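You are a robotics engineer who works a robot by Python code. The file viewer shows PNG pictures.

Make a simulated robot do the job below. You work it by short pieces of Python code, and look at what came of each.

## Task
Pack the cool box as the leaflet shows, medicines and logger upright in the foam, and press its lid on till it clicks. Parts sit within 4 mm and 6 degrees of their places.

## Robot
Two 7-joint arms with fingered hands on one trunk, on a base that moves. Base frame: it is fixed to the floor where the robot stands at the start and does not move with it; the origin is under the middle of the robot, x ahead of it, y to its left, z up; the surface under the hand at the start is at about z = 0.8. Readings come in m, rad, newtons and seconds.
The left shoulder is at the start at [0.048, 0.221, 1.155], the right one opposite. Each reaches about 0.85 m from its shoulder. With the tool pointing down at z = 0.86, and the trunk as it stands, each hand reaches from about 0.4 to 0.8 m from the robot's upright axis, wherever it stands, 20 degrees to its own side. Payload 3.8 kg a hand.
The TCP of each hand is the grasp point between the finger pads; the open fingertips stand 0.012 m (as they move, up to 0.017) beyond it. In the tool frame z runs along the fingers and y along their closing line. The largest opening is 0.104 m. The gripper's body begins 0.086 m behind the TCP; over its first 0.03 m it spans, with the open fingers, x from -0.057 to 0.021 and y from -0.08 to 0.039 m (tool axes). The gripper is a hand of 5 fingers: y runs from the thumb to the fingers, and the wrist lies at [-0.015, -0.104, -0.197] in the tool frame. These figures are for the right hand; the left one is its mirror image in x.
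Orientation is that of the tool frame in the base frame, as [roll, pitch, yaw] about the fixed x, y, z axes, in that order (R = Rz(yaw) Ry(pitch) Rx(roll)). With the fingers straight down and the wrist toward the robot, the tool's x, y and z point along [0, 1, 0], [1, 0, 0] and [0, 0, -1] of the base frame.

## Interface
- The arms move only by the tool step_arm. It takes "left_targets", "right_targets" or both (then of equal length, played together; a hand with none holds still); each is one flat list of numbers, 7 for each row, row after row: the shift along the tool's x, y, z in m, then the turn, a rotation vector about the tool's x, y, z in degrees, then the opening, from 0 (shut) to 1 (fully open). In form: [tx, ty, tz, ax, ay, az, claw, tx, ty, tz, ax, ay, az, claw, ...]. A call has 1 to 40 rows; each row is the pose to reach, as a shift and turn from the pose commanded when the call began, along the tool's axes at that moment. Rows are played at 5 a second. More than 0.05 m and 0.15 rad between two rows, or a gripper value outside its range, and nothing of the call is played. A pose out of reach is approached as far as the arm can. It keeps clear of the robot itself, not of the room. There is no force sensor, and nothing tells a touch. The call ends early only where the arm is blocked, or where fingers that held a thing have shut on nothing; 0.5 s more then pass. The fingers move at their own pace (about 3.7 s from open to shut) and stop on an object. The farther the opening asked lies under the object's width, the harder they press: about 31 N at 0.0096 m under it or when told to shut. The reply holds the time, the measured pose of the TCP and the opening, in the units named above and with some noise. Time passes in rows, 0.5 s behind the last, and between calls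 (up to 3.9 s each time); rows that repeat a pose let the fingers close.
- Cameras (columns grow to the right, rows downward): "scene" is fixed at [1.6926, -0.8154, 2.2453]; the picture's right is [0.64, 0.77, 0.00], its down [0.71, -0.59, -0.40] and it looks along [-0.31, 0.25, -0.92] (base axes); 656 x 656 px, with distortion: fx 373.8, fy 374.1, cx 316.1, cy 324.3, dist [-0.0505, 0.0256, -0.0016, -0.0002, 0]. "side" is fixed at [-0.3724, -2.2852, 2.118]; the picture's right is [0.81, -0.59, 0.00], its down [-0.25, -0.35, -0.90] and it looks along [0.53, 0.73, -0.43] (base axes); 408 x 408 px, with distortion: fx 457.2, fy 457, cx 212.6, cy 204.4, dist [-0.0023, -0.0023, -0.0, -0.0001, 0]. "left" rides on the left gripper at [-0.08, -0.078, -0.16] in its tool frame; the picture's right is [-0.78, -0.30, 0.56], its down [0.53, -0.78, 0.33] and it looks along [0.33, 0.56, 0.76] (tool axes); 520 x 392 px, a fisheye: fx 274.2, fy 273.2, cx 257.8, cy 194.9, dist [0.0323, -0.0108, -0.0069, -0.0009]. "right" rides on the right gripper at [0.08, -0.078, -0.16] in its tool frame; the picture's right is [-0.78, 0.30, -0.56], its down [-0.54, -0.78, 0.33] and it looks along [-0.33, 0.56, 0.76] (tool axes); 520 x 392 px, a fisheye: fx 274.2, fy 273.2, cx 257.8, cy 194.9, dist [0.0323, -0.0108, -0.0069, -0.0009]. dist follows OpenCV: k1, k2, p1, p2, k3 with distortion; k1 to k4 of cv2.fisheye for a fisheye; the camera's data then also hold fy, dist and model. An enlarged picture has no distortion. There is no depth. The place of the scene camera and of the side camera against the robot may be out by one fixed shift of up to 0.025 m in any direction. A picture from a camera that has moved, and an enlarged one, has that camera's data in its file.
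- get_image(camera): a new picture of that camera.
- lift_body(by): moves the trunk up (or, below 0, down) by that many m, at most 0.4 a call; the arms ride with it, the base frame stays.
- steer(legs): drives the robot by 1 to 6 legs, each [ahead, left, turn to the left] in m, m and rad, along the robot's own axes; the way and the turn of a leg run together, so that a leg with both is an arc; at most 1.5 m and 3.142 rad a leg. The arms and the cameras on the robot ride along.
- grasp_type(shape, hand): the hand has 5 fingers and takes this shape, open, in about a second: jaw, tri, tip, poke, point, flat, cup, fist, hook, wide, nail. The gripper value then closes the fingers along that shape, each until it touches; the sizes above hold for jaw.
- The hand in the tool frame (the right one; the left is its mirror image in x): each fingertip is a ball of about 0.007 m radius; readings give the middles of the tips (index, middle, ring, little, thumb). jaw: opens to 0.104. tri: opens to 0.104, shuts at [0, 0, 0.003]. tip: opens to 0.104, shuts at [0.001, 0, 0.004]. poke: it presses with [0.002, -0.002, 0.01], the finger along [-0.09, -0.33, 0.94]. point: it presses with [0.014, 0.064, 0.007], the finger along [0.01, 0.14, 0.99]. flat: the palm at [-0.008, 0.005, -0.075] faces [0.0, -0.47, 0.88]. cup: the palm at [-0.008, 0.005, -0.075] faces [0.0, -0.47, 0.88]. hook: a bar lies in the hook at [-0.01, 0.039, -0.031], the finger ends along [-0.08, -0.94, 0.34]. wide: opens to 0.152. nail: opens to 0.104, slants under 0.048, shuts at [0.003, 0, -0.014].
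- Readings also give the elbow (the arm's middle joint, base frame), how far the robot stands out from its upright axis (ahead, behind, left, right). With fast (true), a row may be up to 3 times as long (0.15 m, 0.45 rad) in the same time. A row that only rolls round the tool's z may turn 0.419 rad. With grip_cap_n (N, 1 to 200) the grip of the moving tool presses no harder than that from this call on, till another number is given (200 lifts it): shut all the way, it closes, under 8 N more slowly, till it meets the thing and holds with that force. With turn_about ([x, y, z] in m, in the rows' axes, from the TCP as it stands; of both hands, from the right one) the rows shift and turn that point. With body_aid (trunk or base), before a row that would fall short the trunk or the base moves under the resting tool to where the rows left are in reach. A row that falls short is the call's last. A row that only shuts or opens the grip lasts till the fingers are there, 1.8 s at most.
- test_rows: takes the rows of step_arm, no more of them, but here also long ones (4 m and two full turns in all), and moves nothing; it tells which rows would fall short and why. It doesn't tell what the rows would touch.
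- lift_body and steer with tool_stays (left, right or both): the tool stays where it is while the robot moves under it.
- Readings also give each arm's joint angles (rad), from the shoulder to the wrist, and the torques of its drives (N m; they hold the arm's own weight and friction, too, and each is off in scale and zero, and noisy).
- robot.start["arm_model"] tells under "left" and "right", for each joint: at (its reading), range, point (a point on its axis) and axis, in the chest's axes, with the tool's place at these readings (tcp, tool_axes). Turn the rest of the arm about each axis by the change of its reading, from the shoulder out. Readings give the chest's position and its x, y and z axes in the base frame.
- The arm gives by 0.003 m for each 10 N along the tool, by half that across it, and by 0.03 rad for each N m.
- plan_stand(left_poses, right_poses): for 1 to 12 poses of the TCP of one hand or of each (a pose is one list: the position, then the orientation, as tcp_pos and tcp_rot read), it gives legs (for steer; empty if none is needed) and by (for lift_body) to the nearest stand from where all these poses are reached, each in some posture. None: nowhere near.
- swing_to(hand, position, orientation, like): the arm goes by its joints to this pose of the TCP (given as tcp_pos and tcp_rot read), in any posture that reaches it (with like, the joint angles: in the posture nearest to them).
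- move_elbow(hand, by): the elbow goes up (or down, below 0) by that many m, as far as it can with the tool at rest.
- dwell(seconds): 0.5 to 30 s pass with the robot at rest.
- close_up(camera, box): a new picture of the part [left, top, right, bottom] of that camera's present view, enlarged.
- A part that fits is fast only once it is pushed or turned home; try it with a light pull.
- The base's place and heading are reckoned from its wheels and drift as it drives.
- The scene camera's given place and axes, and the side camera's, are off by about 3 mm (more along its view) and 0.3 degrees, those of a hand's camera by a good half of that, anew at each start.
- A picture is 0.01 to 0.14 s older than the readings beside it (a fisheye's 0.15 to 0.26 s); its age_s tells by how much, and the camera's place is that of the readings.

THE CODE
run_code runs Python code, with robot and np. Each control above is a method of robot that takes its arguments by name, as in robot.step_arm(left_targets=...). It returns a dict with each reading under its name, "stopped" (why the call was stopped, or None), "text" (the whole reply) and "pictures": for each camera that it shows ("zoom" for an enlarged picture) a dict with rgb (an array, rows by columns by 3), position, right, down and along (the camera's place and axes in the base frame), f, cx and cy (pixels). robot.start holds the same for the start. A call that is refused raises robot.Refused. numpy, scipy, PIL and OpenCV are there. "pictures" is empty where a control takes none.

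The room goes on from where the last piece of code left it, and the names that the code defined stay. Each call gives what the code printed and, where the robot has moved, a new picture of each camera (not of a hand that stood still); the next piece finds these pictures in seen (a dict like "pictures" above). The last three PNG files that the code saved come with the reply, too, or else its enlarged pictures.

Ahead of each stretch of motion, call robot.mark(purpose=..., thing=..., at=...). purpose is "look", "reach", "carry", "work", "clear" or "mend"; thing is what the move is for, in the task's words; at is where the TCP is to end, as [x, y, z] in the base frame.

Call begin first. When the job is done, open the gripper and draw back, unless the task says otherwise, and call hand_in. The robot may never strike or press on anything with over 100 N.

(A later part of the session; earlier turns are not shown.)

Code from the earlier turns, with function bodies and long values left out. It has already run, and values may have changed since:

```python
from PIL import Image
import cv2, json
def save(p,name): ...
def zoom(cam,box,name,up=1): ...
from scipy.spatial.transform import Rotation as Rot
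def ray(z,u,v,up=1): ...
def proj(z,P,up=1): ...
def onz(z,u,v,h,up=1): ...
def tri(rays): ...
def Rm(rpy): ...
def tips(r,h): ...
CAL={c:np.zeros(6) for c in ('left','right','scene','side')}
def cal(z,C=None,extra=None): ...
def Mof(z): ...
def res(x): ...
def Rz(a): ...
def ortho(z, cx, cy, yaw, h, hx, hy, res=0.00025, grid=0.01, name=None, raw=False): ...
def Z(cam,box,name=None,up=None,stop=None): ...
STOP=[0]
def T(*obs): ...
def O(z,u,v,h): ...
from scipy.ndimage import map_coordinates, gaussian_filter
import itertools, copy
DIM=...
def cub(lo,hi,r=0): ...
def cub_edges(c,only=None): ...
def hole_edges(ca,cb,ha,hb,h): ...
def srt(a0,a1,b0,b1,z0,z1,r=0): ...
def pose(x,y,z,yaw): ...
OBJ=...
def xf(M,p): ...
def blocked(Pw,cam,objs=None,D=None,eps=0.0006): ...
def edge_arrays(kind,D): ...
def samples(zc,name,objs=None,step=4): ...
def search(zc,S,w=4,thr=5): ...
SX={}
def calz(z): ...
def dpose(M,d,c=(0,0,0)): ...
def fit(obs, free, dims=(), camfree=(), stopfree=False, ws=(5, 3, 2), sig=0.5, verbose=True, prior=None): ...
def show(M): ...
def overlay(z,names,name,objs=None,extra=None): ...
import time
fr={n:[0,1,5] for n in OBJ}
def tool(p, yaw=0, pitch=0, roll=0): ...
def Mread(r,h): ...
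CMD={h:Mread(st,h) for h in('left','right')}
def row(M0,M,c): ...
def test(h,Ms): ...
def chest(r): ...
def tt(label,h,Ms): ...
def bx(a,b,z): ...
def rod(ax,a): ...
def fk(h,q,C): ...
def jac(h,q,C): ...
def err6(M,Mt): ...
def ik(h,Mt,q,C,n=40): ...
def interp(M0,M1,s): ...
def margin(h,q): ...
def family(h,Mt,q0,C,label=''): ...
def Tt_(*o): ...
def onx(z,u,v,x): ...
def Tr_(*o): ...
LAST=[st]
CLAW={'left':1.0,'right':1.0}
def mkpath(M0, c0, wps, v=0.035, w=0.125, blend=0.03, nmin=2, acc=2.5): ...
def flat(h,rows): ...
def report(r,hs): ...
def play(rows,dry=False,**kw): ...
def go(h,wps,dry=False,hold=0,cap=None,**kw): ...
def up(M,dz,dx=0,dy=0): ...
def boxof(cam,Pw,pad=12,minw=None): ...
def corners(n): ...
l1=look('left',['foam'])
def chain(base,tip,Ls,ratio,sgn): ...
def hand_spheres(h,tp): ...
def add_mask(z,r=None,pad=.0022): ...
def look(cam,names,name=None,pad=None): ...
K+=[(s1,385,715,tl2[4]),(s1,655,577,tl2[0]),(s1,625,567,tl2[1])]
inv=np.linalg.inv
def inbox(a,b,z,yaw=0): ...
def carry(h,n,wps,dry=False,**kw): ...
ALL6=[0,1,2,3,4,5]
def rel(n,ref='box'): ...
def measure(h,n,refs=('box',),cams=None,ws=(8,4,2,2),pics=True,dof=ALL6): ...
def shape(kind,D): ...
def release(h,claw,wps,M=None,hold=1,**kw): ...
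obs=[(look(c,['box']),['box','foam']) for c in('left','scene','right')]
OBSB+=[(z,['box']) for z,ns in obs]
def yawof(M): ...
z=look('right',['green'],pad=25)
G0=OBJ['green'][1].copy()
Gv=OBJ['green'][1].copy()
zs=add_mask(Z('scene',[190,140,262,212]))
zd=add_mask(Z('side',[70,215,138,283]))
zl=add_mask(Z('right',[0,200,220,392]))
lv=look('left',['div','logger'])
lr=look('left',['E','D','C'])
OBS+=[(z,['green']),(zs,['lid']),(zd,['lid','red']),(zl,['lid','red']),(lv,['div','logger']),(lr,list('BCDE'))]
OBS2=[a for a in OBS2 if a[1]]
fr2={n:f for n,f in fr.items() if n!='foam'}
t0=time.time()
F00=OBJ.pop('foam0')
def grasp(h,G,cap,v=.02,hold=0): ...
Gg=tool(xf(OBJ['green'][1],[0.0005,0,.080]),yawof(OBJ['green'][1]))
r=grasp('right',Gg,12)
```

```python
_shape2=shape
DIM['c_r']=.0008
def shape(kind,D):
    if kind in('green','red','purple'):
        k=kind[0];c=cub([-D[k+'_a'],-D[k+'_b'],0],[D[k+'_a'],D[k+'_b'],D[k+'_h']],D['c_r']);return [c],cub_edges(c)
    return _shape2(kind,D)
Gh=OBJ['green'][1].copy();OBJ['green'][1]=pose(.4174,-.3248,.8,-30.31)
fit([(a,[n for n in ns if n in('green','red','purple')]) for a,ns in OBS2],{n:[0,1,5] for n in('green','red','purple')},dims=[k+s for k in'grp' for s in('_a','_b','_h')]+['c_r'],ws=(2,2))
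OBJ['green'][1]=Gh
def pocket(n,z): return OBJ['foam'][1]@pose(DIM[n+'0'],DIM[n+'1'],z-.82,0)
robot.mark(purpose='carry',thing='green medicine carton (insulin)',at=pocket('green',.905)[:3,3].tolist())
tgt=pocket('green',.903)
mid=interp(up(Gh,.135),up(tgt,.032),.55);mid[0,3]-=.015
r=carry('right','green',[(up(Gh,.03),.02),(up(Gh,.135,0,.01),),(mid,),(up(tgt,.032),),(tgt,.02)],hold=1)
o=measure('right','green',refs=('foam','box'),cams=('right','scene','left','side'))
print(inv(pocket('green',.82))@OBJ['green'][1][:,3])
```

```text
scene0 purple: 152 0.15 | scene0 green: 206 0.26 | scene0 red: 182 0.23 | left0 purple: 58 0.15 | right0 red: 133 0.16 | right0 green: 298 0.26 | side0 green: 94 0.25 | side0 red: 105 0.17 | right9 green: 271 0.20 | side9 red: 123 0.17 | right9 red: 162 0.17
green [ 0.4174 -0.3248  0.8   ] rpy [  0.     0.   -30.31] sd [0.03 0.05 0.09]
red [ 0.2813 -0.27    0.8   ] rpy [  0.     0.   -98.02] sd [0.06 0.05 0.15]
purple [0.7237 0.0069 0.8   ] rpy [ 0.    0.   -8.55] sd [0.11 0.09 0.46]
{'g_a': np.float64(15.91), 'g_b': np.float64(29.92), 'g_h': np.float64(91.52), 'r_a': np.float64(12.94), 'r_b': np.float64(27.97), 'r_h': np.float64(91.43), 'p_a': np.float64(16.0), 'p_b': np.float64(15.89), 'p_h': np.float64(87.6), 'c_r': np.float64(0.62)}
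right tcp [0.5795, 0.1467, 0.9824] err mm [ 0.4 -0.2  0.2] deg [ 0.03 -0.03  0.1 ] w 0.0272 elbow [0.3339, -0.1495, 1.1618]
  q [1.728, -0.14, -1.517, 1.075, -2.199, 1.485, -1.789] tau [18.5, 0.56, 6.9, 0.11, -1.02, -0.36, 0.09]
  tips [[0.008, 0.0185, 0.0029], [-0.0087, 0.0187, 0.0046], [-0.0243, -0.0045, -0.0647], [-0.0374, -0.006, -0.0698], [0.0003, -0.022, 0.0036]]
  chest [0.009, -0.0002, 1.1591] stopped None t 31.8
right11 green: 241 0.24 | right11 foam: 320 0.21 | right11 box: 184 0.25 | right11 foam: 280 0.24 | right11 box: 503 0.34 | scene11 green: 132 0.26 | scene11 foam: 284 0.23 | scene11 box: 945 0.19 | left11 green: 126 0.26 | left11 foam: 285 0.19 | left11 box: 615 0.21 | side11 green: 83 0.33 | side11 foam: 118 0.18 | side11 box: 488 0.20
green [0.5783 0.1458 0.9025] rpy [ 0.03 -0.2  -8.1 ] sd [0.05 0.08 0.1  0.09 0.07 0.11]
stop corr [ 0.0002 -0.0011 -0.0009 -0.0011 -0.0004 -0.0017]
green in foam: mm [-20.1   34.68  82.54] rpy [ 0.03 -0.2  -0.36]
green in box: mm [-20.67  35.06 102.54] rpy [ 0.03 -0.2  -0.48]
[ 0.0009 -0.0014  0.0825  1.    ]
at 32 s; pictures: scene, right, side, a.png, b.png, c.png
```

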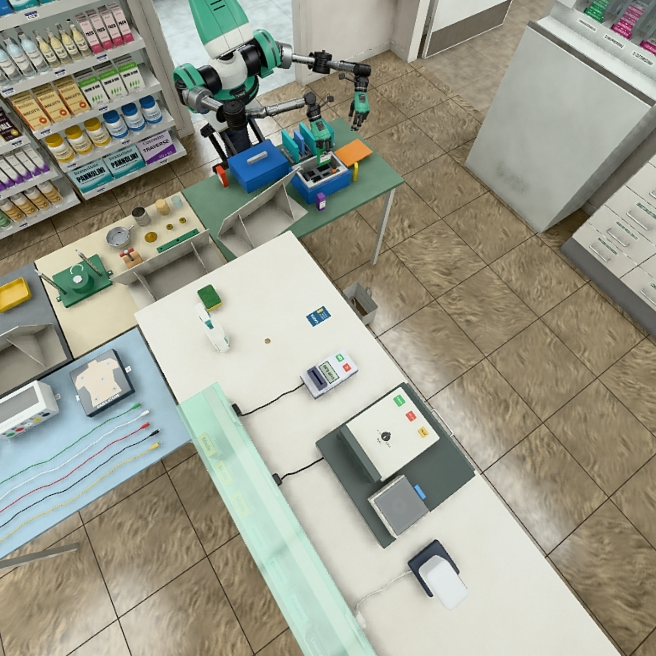

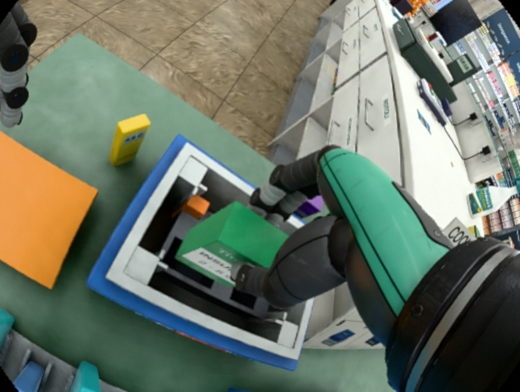

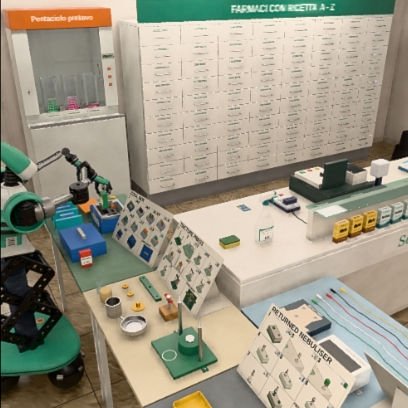

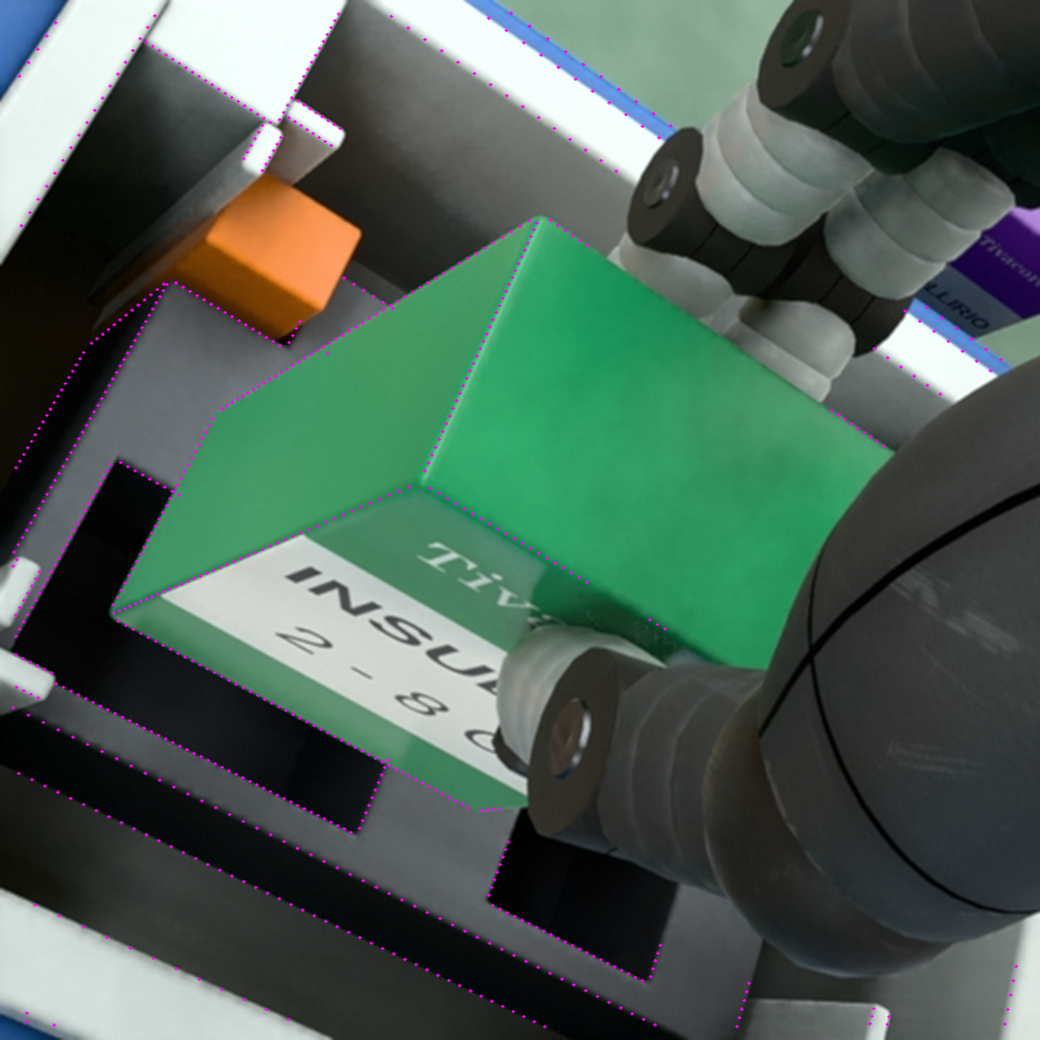

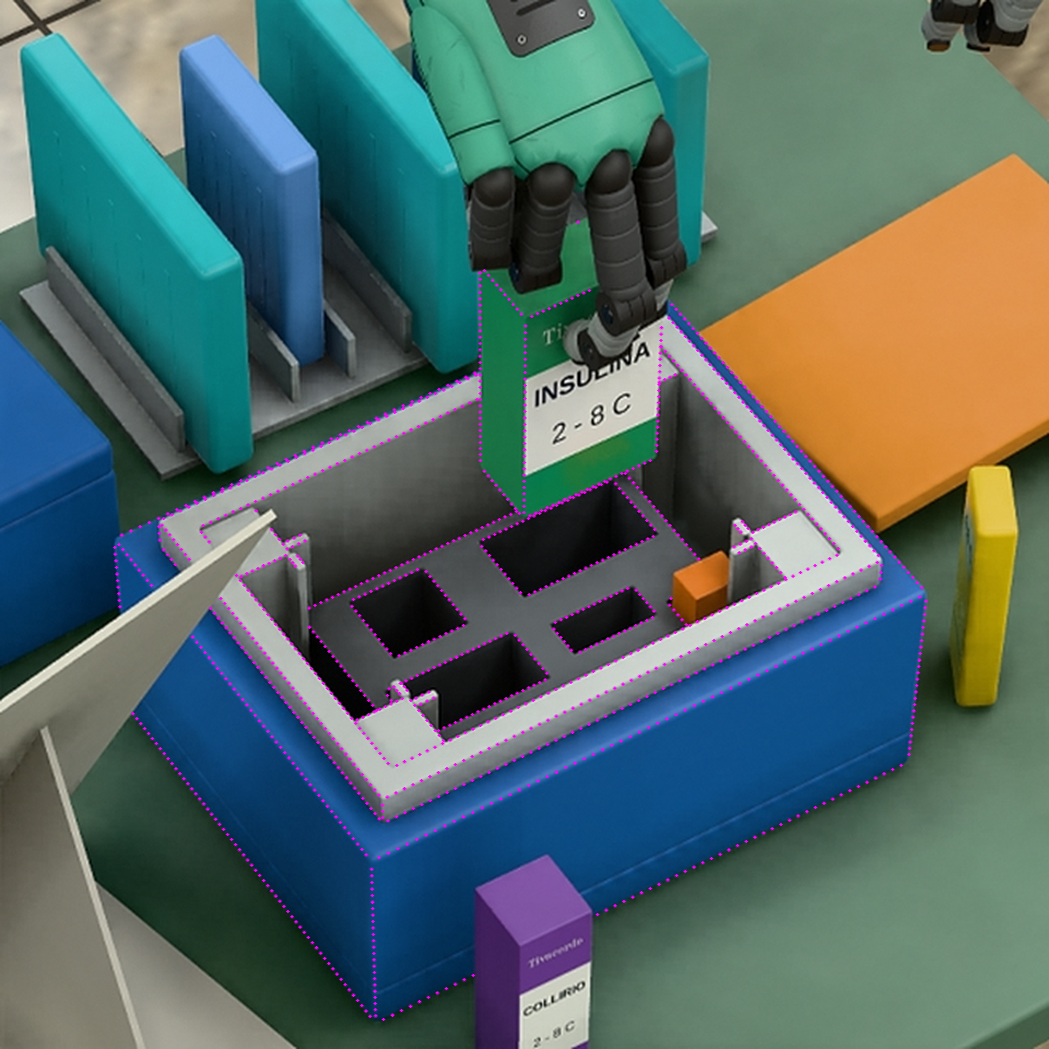

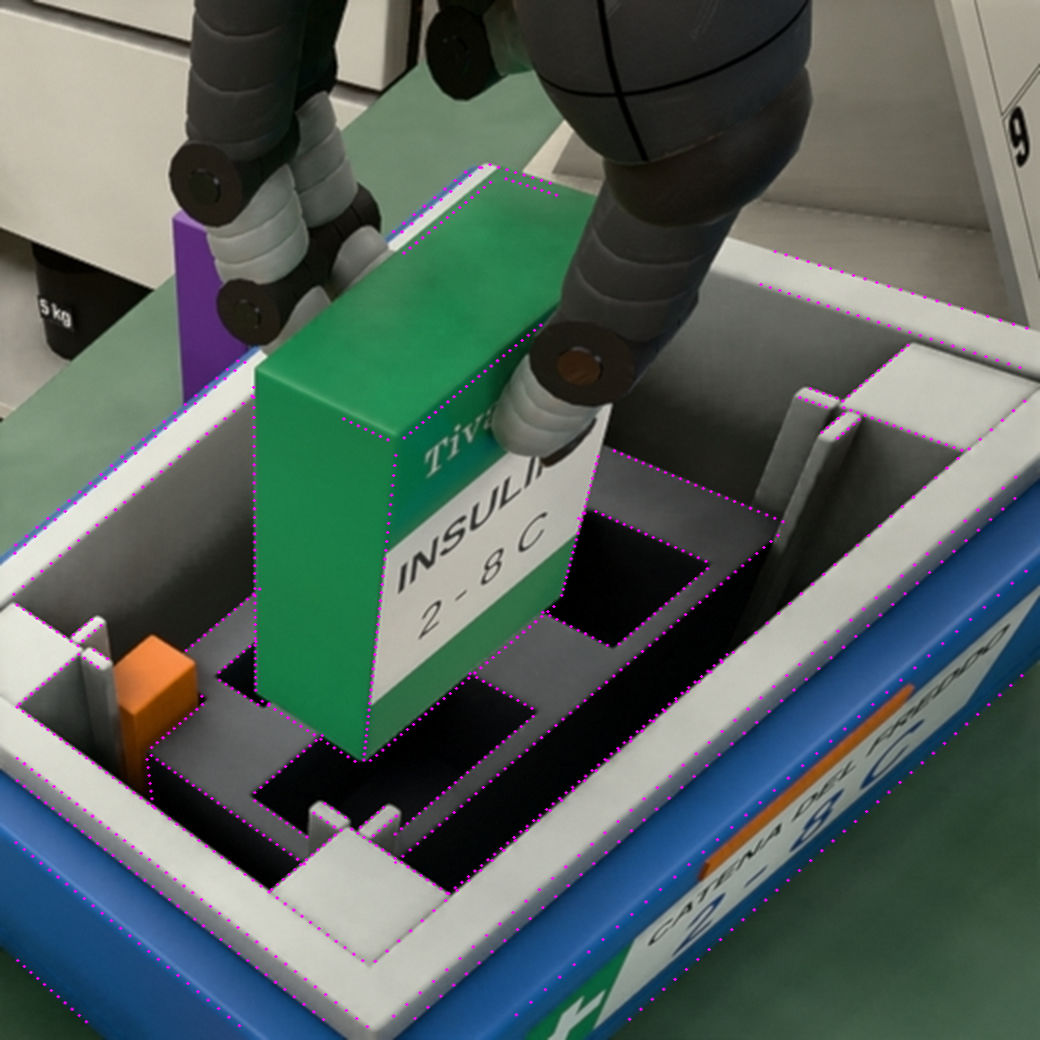

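```python
def off(n,tgt):
    M=inv(tgt)@OBJ[n][1];e=np.r_[M[:3,3]*1000,Rot.from_matrix(M[:3,:3]).as_euler('xyz',degrees=True)];print('OFF',n,np.round(e,2));return e
r=carry('right','green',[(pocket('green',.868),.015)],acc=1.5)
o=measure('right','green',refs=('foam','box'),cams=('right','scene','left','side'),pics=False)
e=off('green',pocket('green',.868))
if np.abs(e[:2]).max()<.9:
    r=carry('right','green',[(pocket('green',.866),.004),(pocket('green',.856),.007)],acc=1.2)
    o=measure('right','green',refs=('foam','box'),cams=('right','scene','left','side'))
    e=off('green',pocket('green',.856))
```

```text
right tcp [0.5791, 0.1481, 0.9459] err mm [ 0.5 -0.3 -1.8] deg [ 0.03 -0.23 -0.25] w 0.0272 elbow [0.3326, -0.1508, 1.1465]
  q [1.677, -0.145, -1.562, 1.07, -2.227, 1.438, -1.756] tau [18.56, -0.76, 6.76, -0.02, -0.99, -0.32, 0.03]
  tips [[0.008, 0.0185, 0.0029], [-0.0087, 0.0187, 0.0046], [-0.0243, -0.0045, -0.0647], [-0.0374, -0.006, -0.0698], [0.0003, -0.022, 0.0036]]
  chest [0.0091, -0.0001, 1.1591] stopped None t 33.0
right12 green: 237 0.38 | right12 foam: 284 0.18 | right12 box: 157 0.35 | right12 foam: 240 0.23 | right12 box: 369 0.29 | scene12 green: 121 0.19 | scene12 foam: 238 0.23 | scene12 box: 936 0.20 | left12 green: 175 0.47 | left12 foam: 261 0.22 | left12 box: 523 0.29 | side12 green: 81 0.62 | side12 foam: 89 0.16 | side12 box: 484 0.18
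green [0.5784 0.1473 0.868 ] rpy [ 0.2  -0.47 -7.96] sd [0.06 0.07 0.12 0.1  0.08 0.11]
stop corr [ 0.0014 -0.0001 -0.0005  0.0014 -0.0003  0.0001]
green in foam: mm [-20.22  36.26  47.97] rpy [ 0.2  -0.47 -0.21]
green in box: mm [-20.79  36.63  67.97] rpy [ 0.2  -0.47 -0.33]
OFF green [ 0.82  0.2  -0.03  0.2  -0.47 -0.21]
right tcp [0.5792, 0.1478, 0.9353] err mm [ 0.7 -0.7 -0.4] deg [0.05 0.16 0.22] w 0.0272 elbow [0.3328, -0.1486, 1.1405]
  q [1.66, -0.147, -1.571, 1.059, -2.225, 1.421, -1.766] tau [19.25, 0.06, 6.72, 0.11, -0.94, -0.23, 0.05]
  tips [[0.008, 0.0185, 0.0029], [-0.0087, 0.0187, 0.0046], [-0.0243, -0.0045, -0.0647], [-0.0374, -0.006, -0.0698], [0.0003, -0.022, 0.0036]]
  chest [0.0091, -0.0001, 1.1591] stopped None t 34.2
right13 green: 152 0.22 | right13 foam: 276 0.34 | right13 box: 149 0.36 | right13 foam: 230 0.39 | right13 box: 352 0.38 | scene13 green: 87 0.22 | scene13 foam: 239 0.14 | scene13 box: 930 0.19 | left13 green: 131 0.30 | left13 foam: 256 0.59 | left13 box: 477 0.30 | side13 green: 58 0.13 | side13 foam: 92 0.34 | side13 box: 466 0.19
green [0.5766 0.1474 0.8551] rpy [-0.37  0.24 -7.56] sd [0.17 0.19 0.13 0.16 0.14 0.14]
stop corr [-0.0007  0.0008  0.0006  0.0014  0.0004  0.0003]
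green in foam: mm [-21.99  36.05  35.14] rpy [-0.37  0.24  0.19]
green in box: mm [-22.57  36.43  55.14] rpy [-0.37  0.24  0.07]
OFF green [-0.96 -0.01 -0.86 -0.37  0.24  0.19]
at 34 s; pictures: scene, right, side, a.png, b.png, c.png
```

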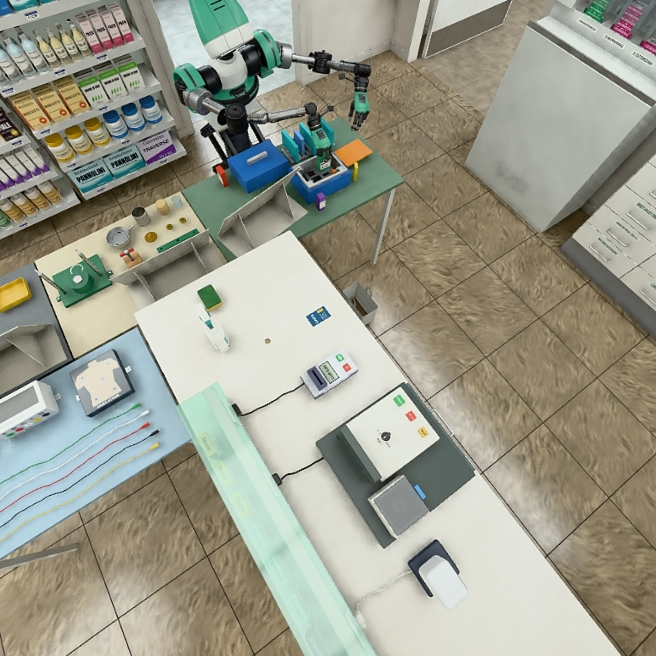

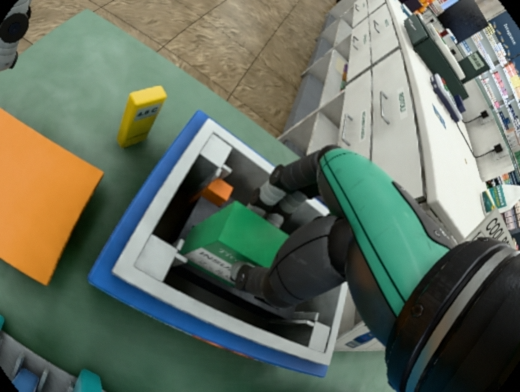

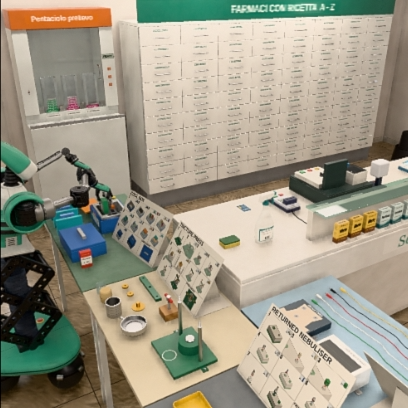

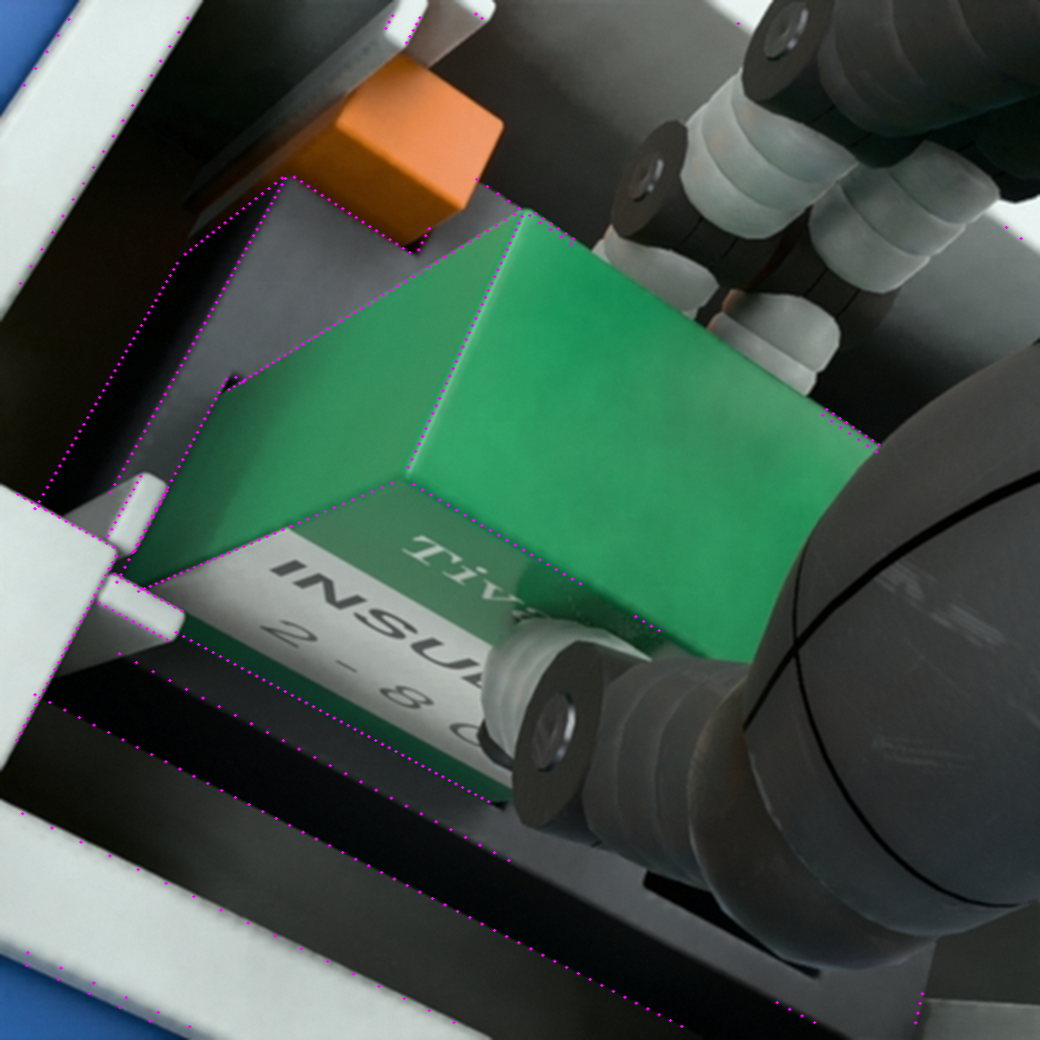

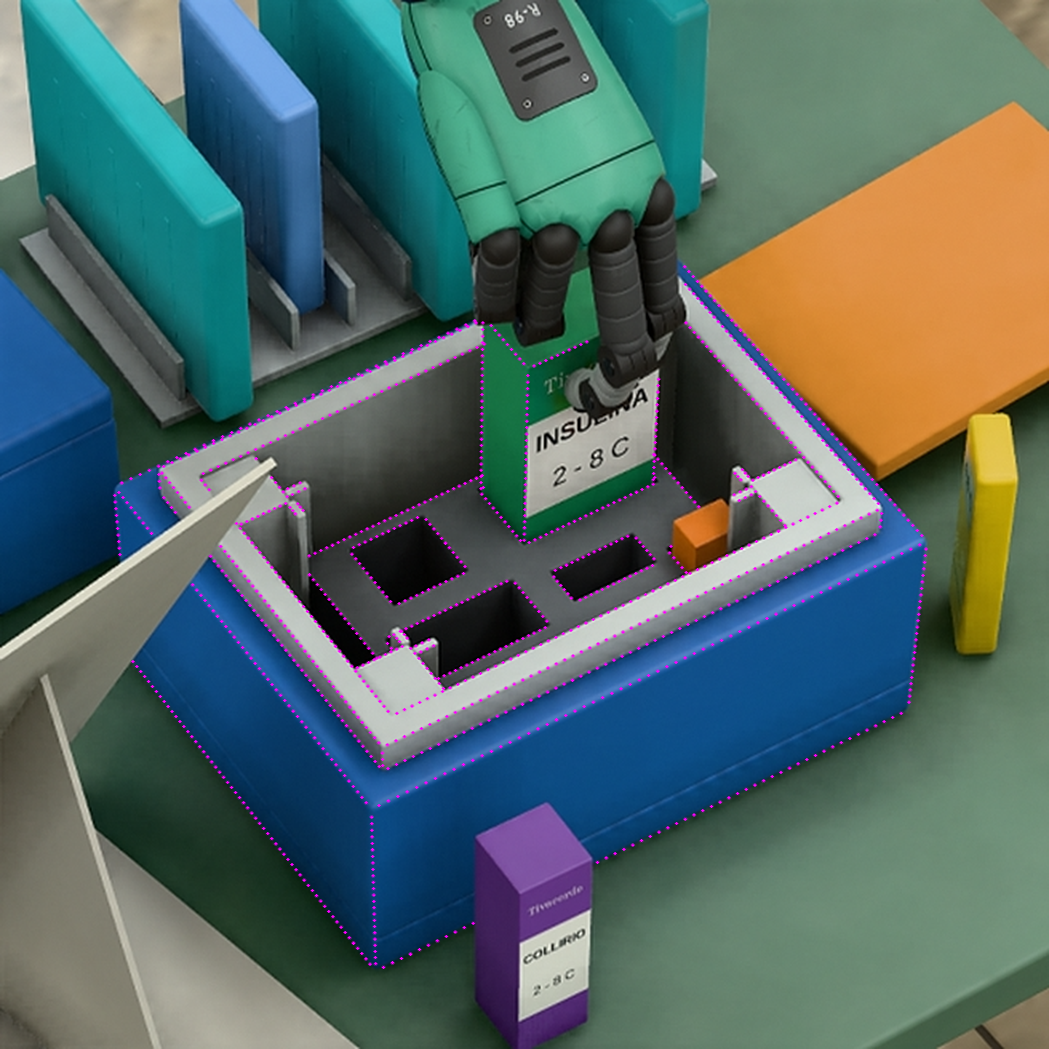

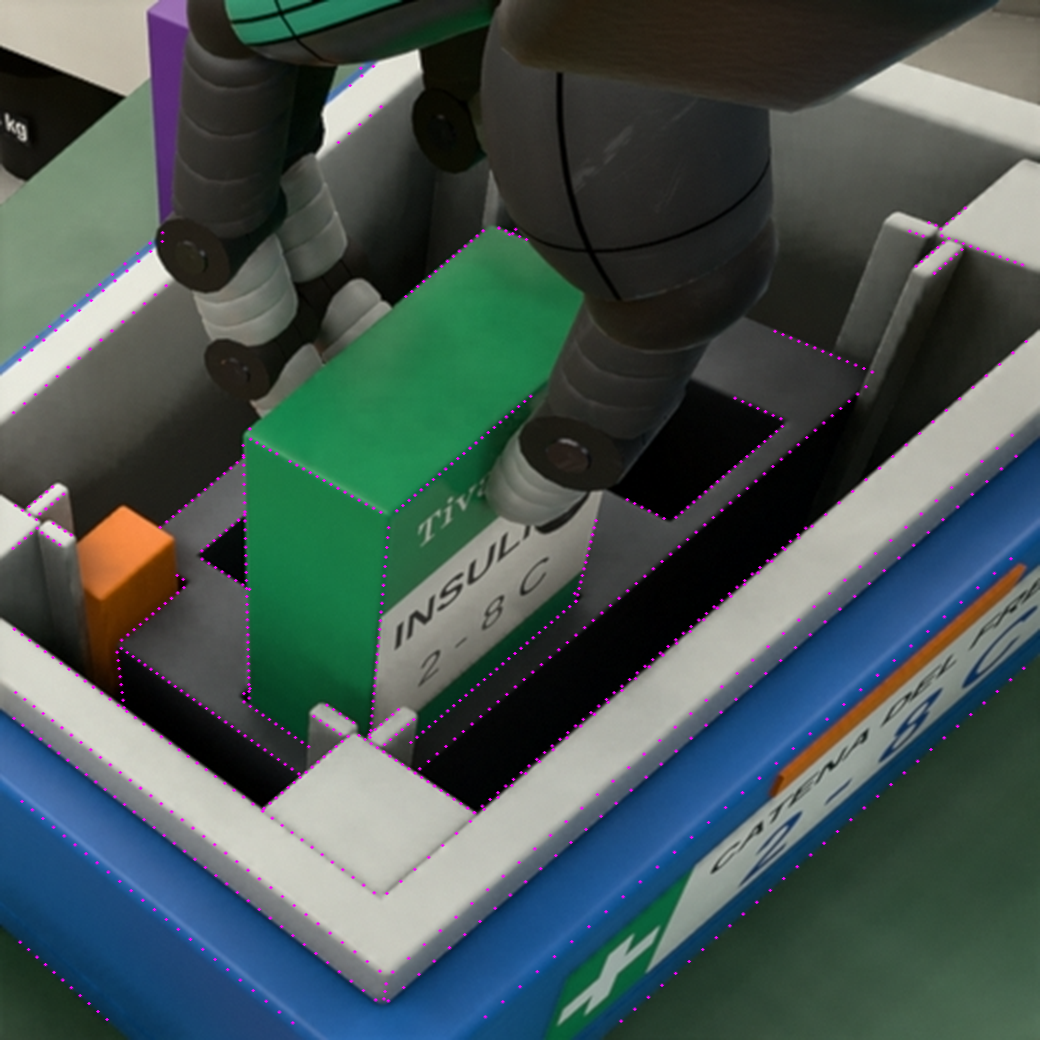

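```python
im=np.clip(gaussian_filter(l1['rgb'].astype(float),(1,1,0))*9,0,255).astype(np.uint8);im=cv2.resize(im,None,fx=2,fy=2)
zc=calz(l1)
for n in('purple','red'):
  for sa,sb in((1,-1),(1,1)):
    for h,c in((0,(255,0,0)),(.004,(0,255,0)),(.008,(0,255,255)),(.012,(255,255,0))):
        q=proj(zc,xf(F00[1],[DIM[n+'0']+sa*DIM[n+'2'],DIM[n+'1']+sb*DIM[n+'3'],h]),2)[0];cv2.circle(im,(int(q[0]),int(q[1])),1,c,-1)
Image.fromarray(im).crop((420,180,860,620)).resize((880,880)).save('a.png')
```

```text
at 34 s; pictures: a.png
```

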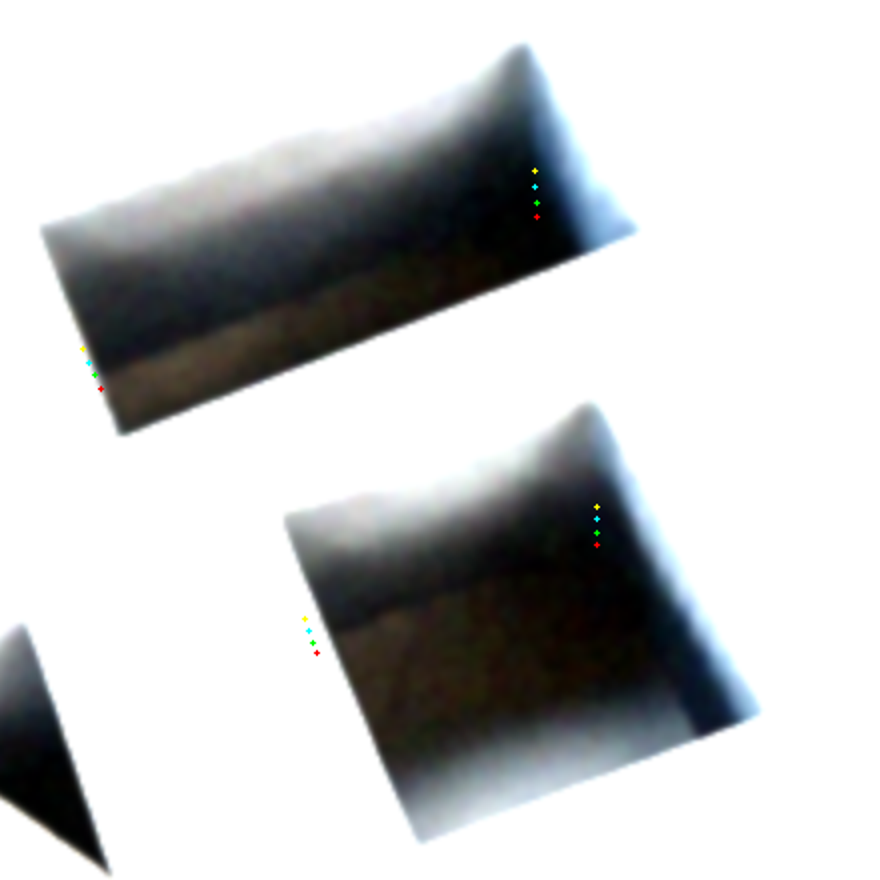

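```python
def settle(n,tgt,k=.5,kr=.3):
    # correct only part of a small measured offset: play and noise are of the same size
    M=inv(tgt)@OBJ[n][1];M2=np.eye(4);M2[:3,:3]=Rot.from_rotvec(Rot.from_matrix(M[:3,:3]).as_rotvec()*kr).as_matrix();M2[:3,3]=M[:3,3]*[k,k,1]
    OBJ[n][1]=tgt@M2
settle('green',pocket('green',.856))
r=carry('right','green',[(pocket('green',.8245),.012)],acc=1.5)
o=measure('right','green',refs=('foam','box'),cams=('right','scene','left'),pics=False);e=off('green',pocket('green',.824))
assert e[2]<3
Wr=tool([.45,-.44,1.03],-10)
robot.mark(purpose='clear',thing='green medicine carton (insulin)',at=Wr[:3,3].tolist())
M=CMD['right']
r=release('right',.47,[(up(M,.04),.47,.02),(up(M,.10,-.04,-.04),.47),(tool([.47,-.1,1.03],-8),.47,.04),(Wr,.47,.04)],hold=0)
OBJ['green'][1]=pocket('green',.824)
def check(ns,cams=('left','scene','side'),more=()):
    obs=[(look(c,['box']+list(ns)),['box']+list(ns)+list(more)) for c in cams]
    fit(obs,{**{n:ALL6 for n in ns},**{n:[0,1,5] for n in ['box']+list(more)}},stopfree=True,ws=(6,3,2),verbose=False)
    print('box',show(OBJ['box'][1]))
    for n in list(ns)+list(more): print(rel(n))
    for (z,nn),f in zip(obs,'abc'): overlay(z,nn,f+'.png')
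    return obs
o=check(['green'],more=['foam'])
```

```text
right tcp [0.5801, 0.1475, 0.9052] err mm [ 1.3 -0.8  0.1] deg [-0.05  0.25  0.28] w 0.0272 elbow [0.3313, -0.1461, 1.1297]
  q [1.618, -0.154, -1.609, 1.038, -2.25, 1.375, -1.745] tau [18.94, -1.25, 6.4, 0.06, -0.99, -0.21, 0.07]
  tips [[0.008, 0.0185, 0.0029], [-0.0087, 0.0187, 0.0046], [-0.0243, -0.0045, -0.0647], [-0.0374, -0.006, -0.0698], [0.0003, -0.022, 0.0036]]
  chest [0.009, -0.0001, 1.1591] stopped None t 35.4
right14 green: 113 0.39 | right14 foam: 252 0.43 | right14 box: 160 0.21 | right14 foam: 215 0.34 | right14 box: 305 0.39 | scene14 green: 57 0.59 | scene14 foam: 240 0.36 | scene14 box: 923 0.37 | left14 green: 65 0.51 | left14 foam: 158 0.60 | left14 box: 411 0.29
green [0.5764 0.1478 0.8263] rpy [ 0.44  1.33 -6.38] sd [0.65 0.59 0.4  0.37 0.42 0.24]
stop corr [ 0.0017 -0.0001 -0.0001  0.0012  0.0012  0.0014]
green in foam: mm [-22.2   36.41   6.29] rpy [0.44 1.33 1.37]
green in box: mm [-22.77  36.79  26.29] rpy [0.44 1.33 1.25]
OFF green [-1.17  0.35  2.29  0.44  1.33  1.37]
right tcp [0.4511, -0.4418, 1.0293] err mm [ 1.1 -1.8 -0.7] deg [ 0.06  0.32 -0.02] w 0.0488 elbow [0.0348, -0.516, 1.1627]
  q [1.621, 1.724, -1.274, 2.04, -1.777, 1.196, -2.608] tau [7.8, 0.31, 8.55, -0.64, -0.57, -0.62, 0.09]
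  tips [[0.008, 0.0301, 0.0043], [-0.0086, 0.031, 0.0041], [-0.0253, -0.0076, -0.0554], [-0.0367, -0.008, -0.062], [0.0001, -0.0331, 0.0031]]
  chest [0.0088, -0.0003, 1.1595] stopped None t 41.5
box [0.5941 0.1083 0.8   ] rpy [ 0.    0.   -7.62]
green in box: mm [-22.06  36.62  24.18] rpy [-0.14 -0.2   0.63]
foam in box: mm [-0.84  0.28 20.  ] rpy [0.   0.   0.11]
at 41 s; pictures: scene, right, side, a.png, b.png, c.png
```

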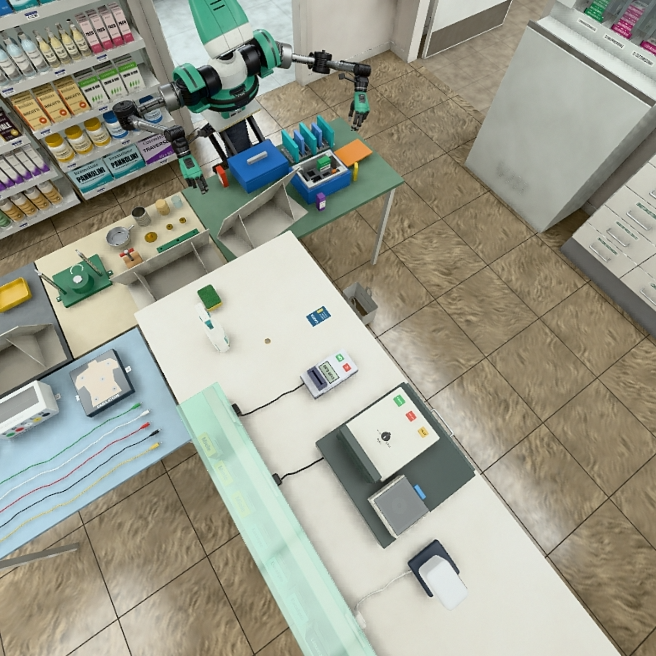

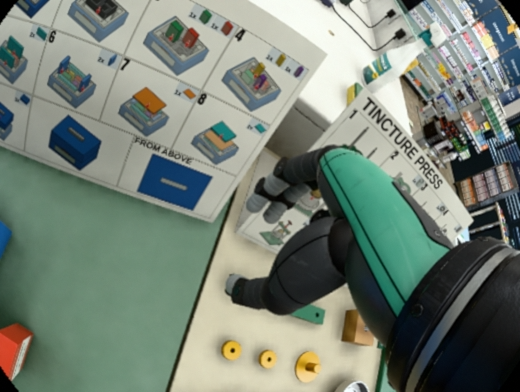

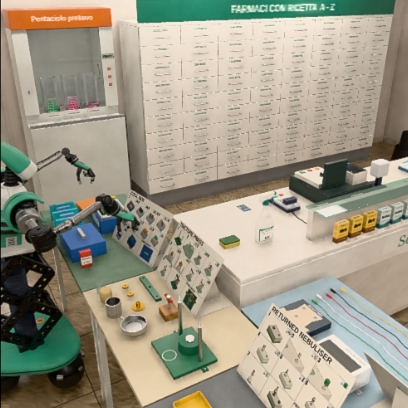

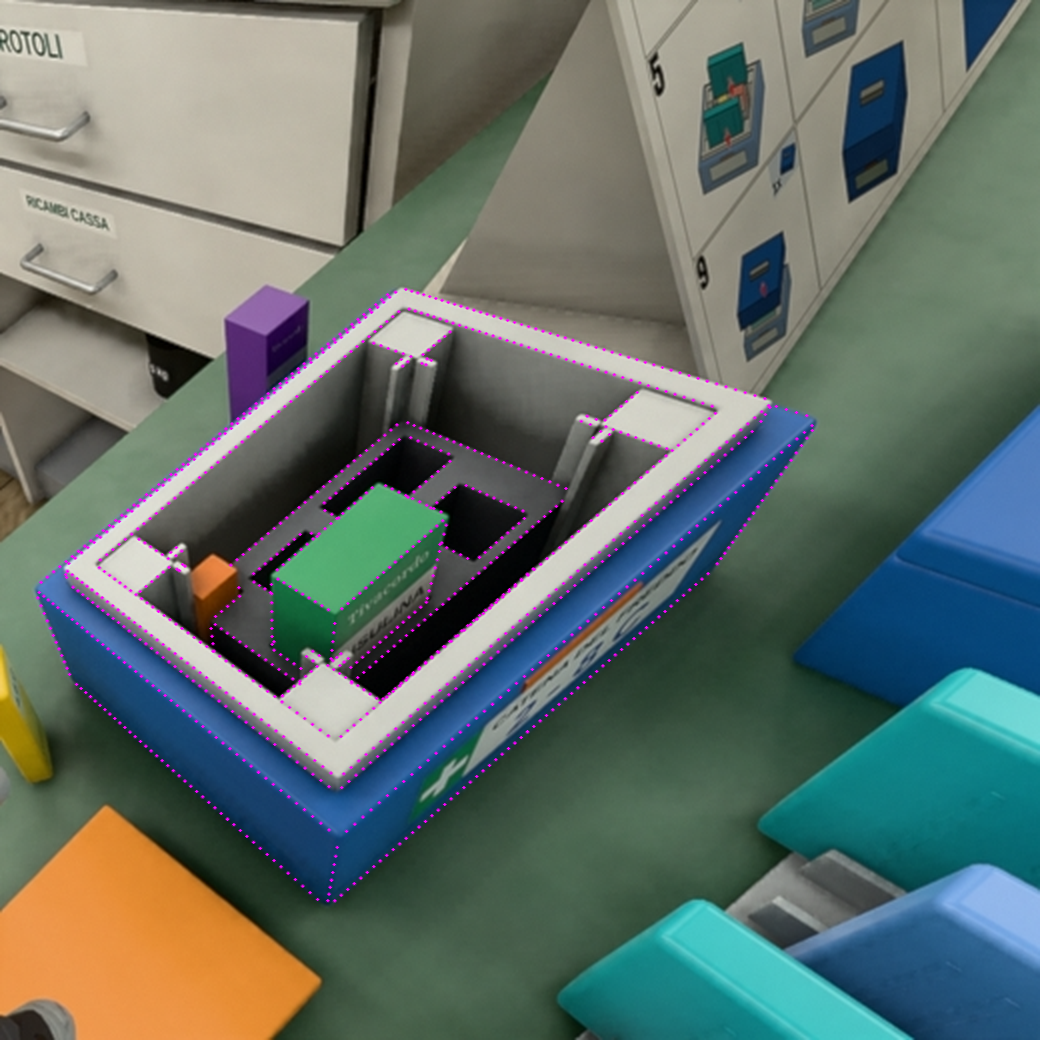

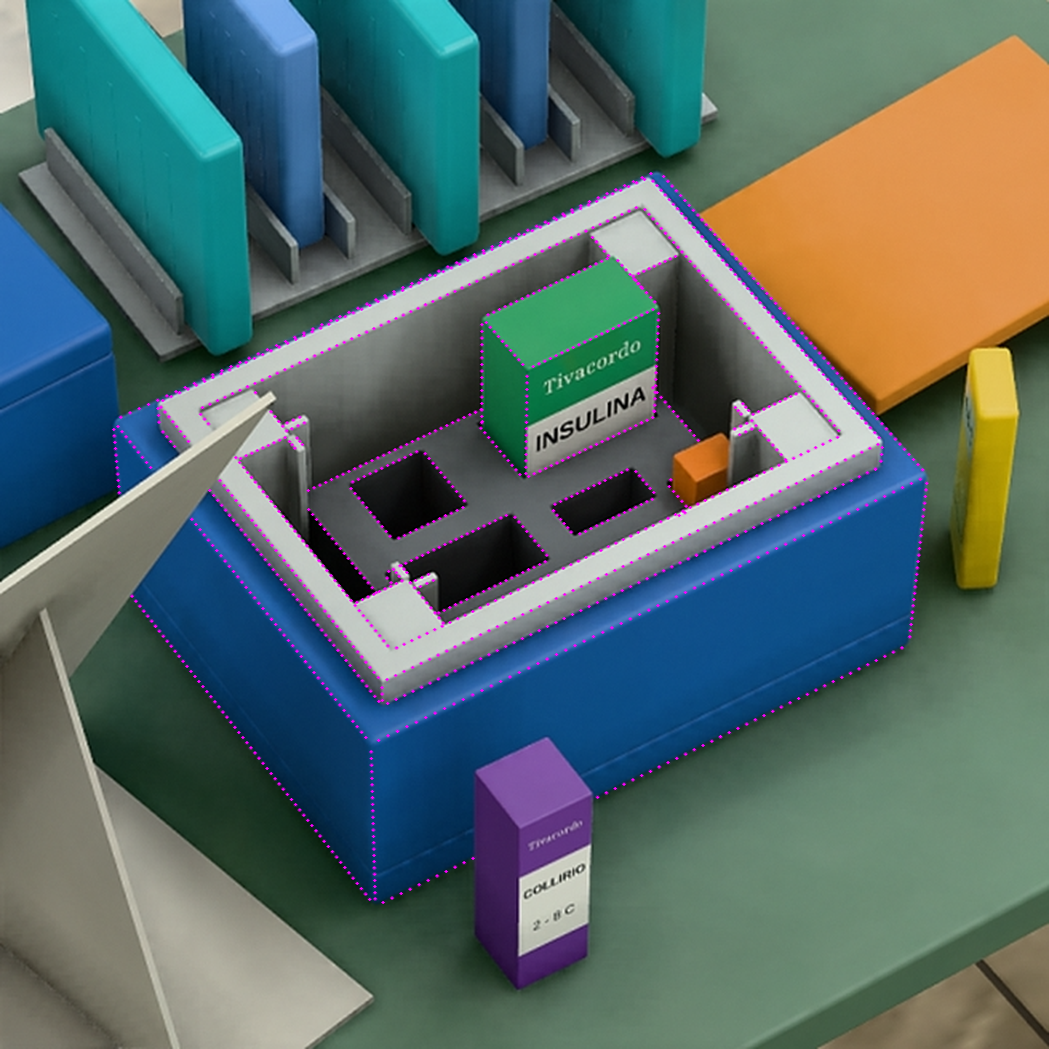

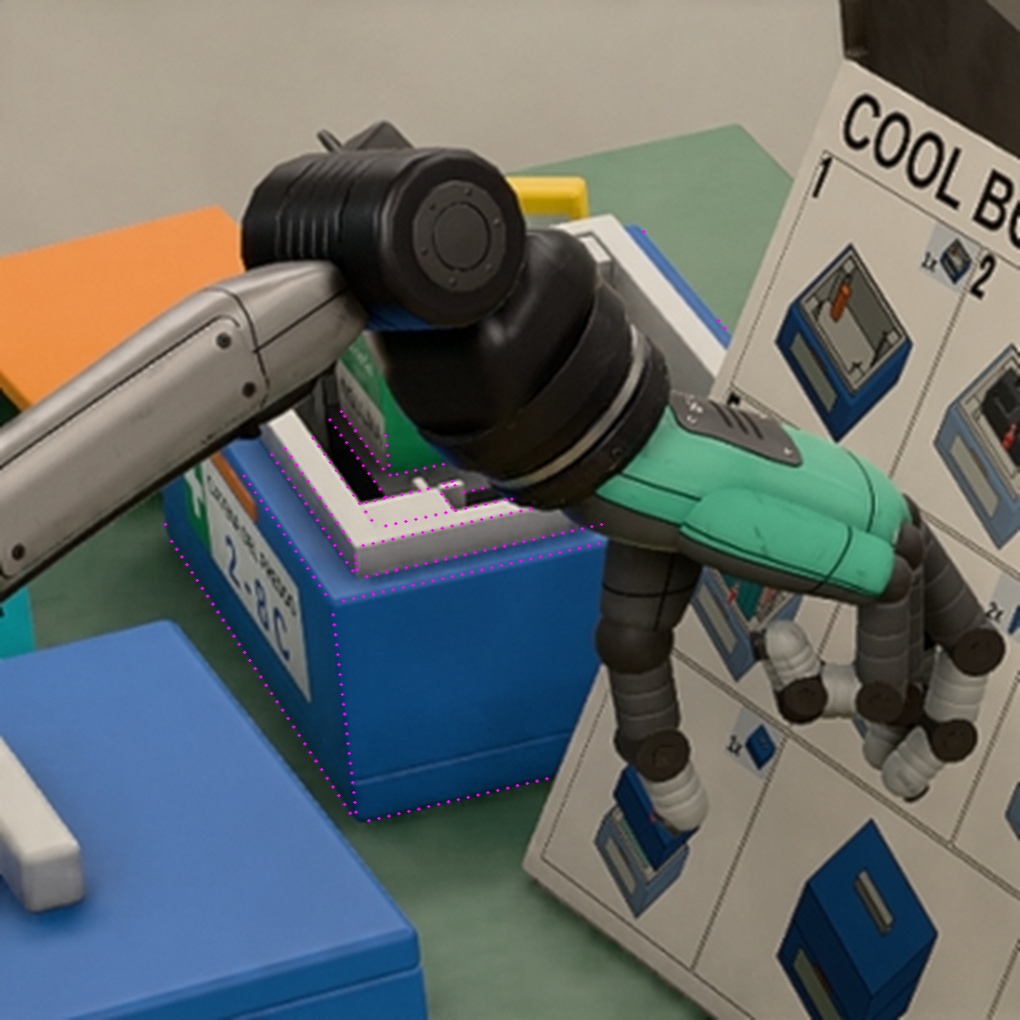

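```python
Z('right',[135,0,235,90],'a.png');Z('right',[215,35,310,120],'b.png');P8=Z('right',[185,108,270,178],'c.png')
def sim(h,rows,step=3):
    q=np.array(LAST[0][h+'_joint angles']);C=chest(LAST[0])
    for i,(M,c) in enumerate(rows):
        q,ok=ik(h,M,q,C)
        if i%step==0 or i==len(rows)-1: p=fk(h,q,C)[1];print(i,ok,np.round(M[:3,3],3),'elbow',np.round(p[3],2),'wrist',np.round(p[5],2),'q',np.round(q,2))
Gr=tool(xf(OBJ['red'][1],[0.0005,0,.080]),yawof(OBJ['red'][1]),0,-5)
wp=[(tool([.42,-.02,1.0],-65,0,-10),.5,.04),(up(Gr,.10,.005,.015),.5,.04),(up(Gr,.035),.5,.025)]
go('left',wp,dry=True);sim('left',mkpath(CMD['left'],.5,wp))
```

```text
22 rows: every row is in reach
0 True [0.547 0.342 1.   ] elbow [0.17 0.47 1.07] wrist [0.48 0.45 1.19] q [ 0.93  1.07 -0.42  1.53  1.56 -1.39 -0.15]
3 True [0.514 0.248 1.   ] elbow [0.18 0.46 1.06] wrist [0.46 0.36 1.19] q [ 0.91  1.03 -0.46  1.77  1.55 -1.39 -0.06]
6 True [0.475 0.136 1.   ] elbow [0.21 0.43 1.04] wrist [0.45 0.25 1.19] q [ 0.98  0.87 -0.58  1.94  1.47 -1.42  0.03]
9 True [0.435 0.024 1.   ] elbow [0.26 0.37 1.03] wrist [0.43 0.14 1.19] q [ 1.09  0.62 -0.75  1.99  1.38 -1.46  0.1 ]
12 True [ 0.384 -0.083  0.995] elbow [0.3  0.3  1.02] wrist [0.4  0.03 1.19] q [ 1.16  0.36 -0.93  1.95  1.3  -1.46  0.1 ]
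15 True [ 0.326 -0.186  0.986] elbow [0.31 0.21 1.03] wrist [ 0.36 -0.08  1.18] q [ 1.22  0.06 -1.09  1.8   1.26 -1.43  0.03]
18 True [ 0.285 -0.26   0.956] elbow [0.3  0.15 1.03] wrist [ 0.33 -0.16  1.15] q [ 1.23 -0.16 -1.21  1.6   1.23 -1.35 -0.09]
21 True [ 0.281 -0.27   0.915] elbow [0.3  0.14 1.02] wrist [ 0.33 -0.17  1.11] q [ 1.17 -0.17 -1.28  1.56  1.18 -1.28 -0.13]
at 41 s; pictures: scene, side, a.png, b.png, c.png
```

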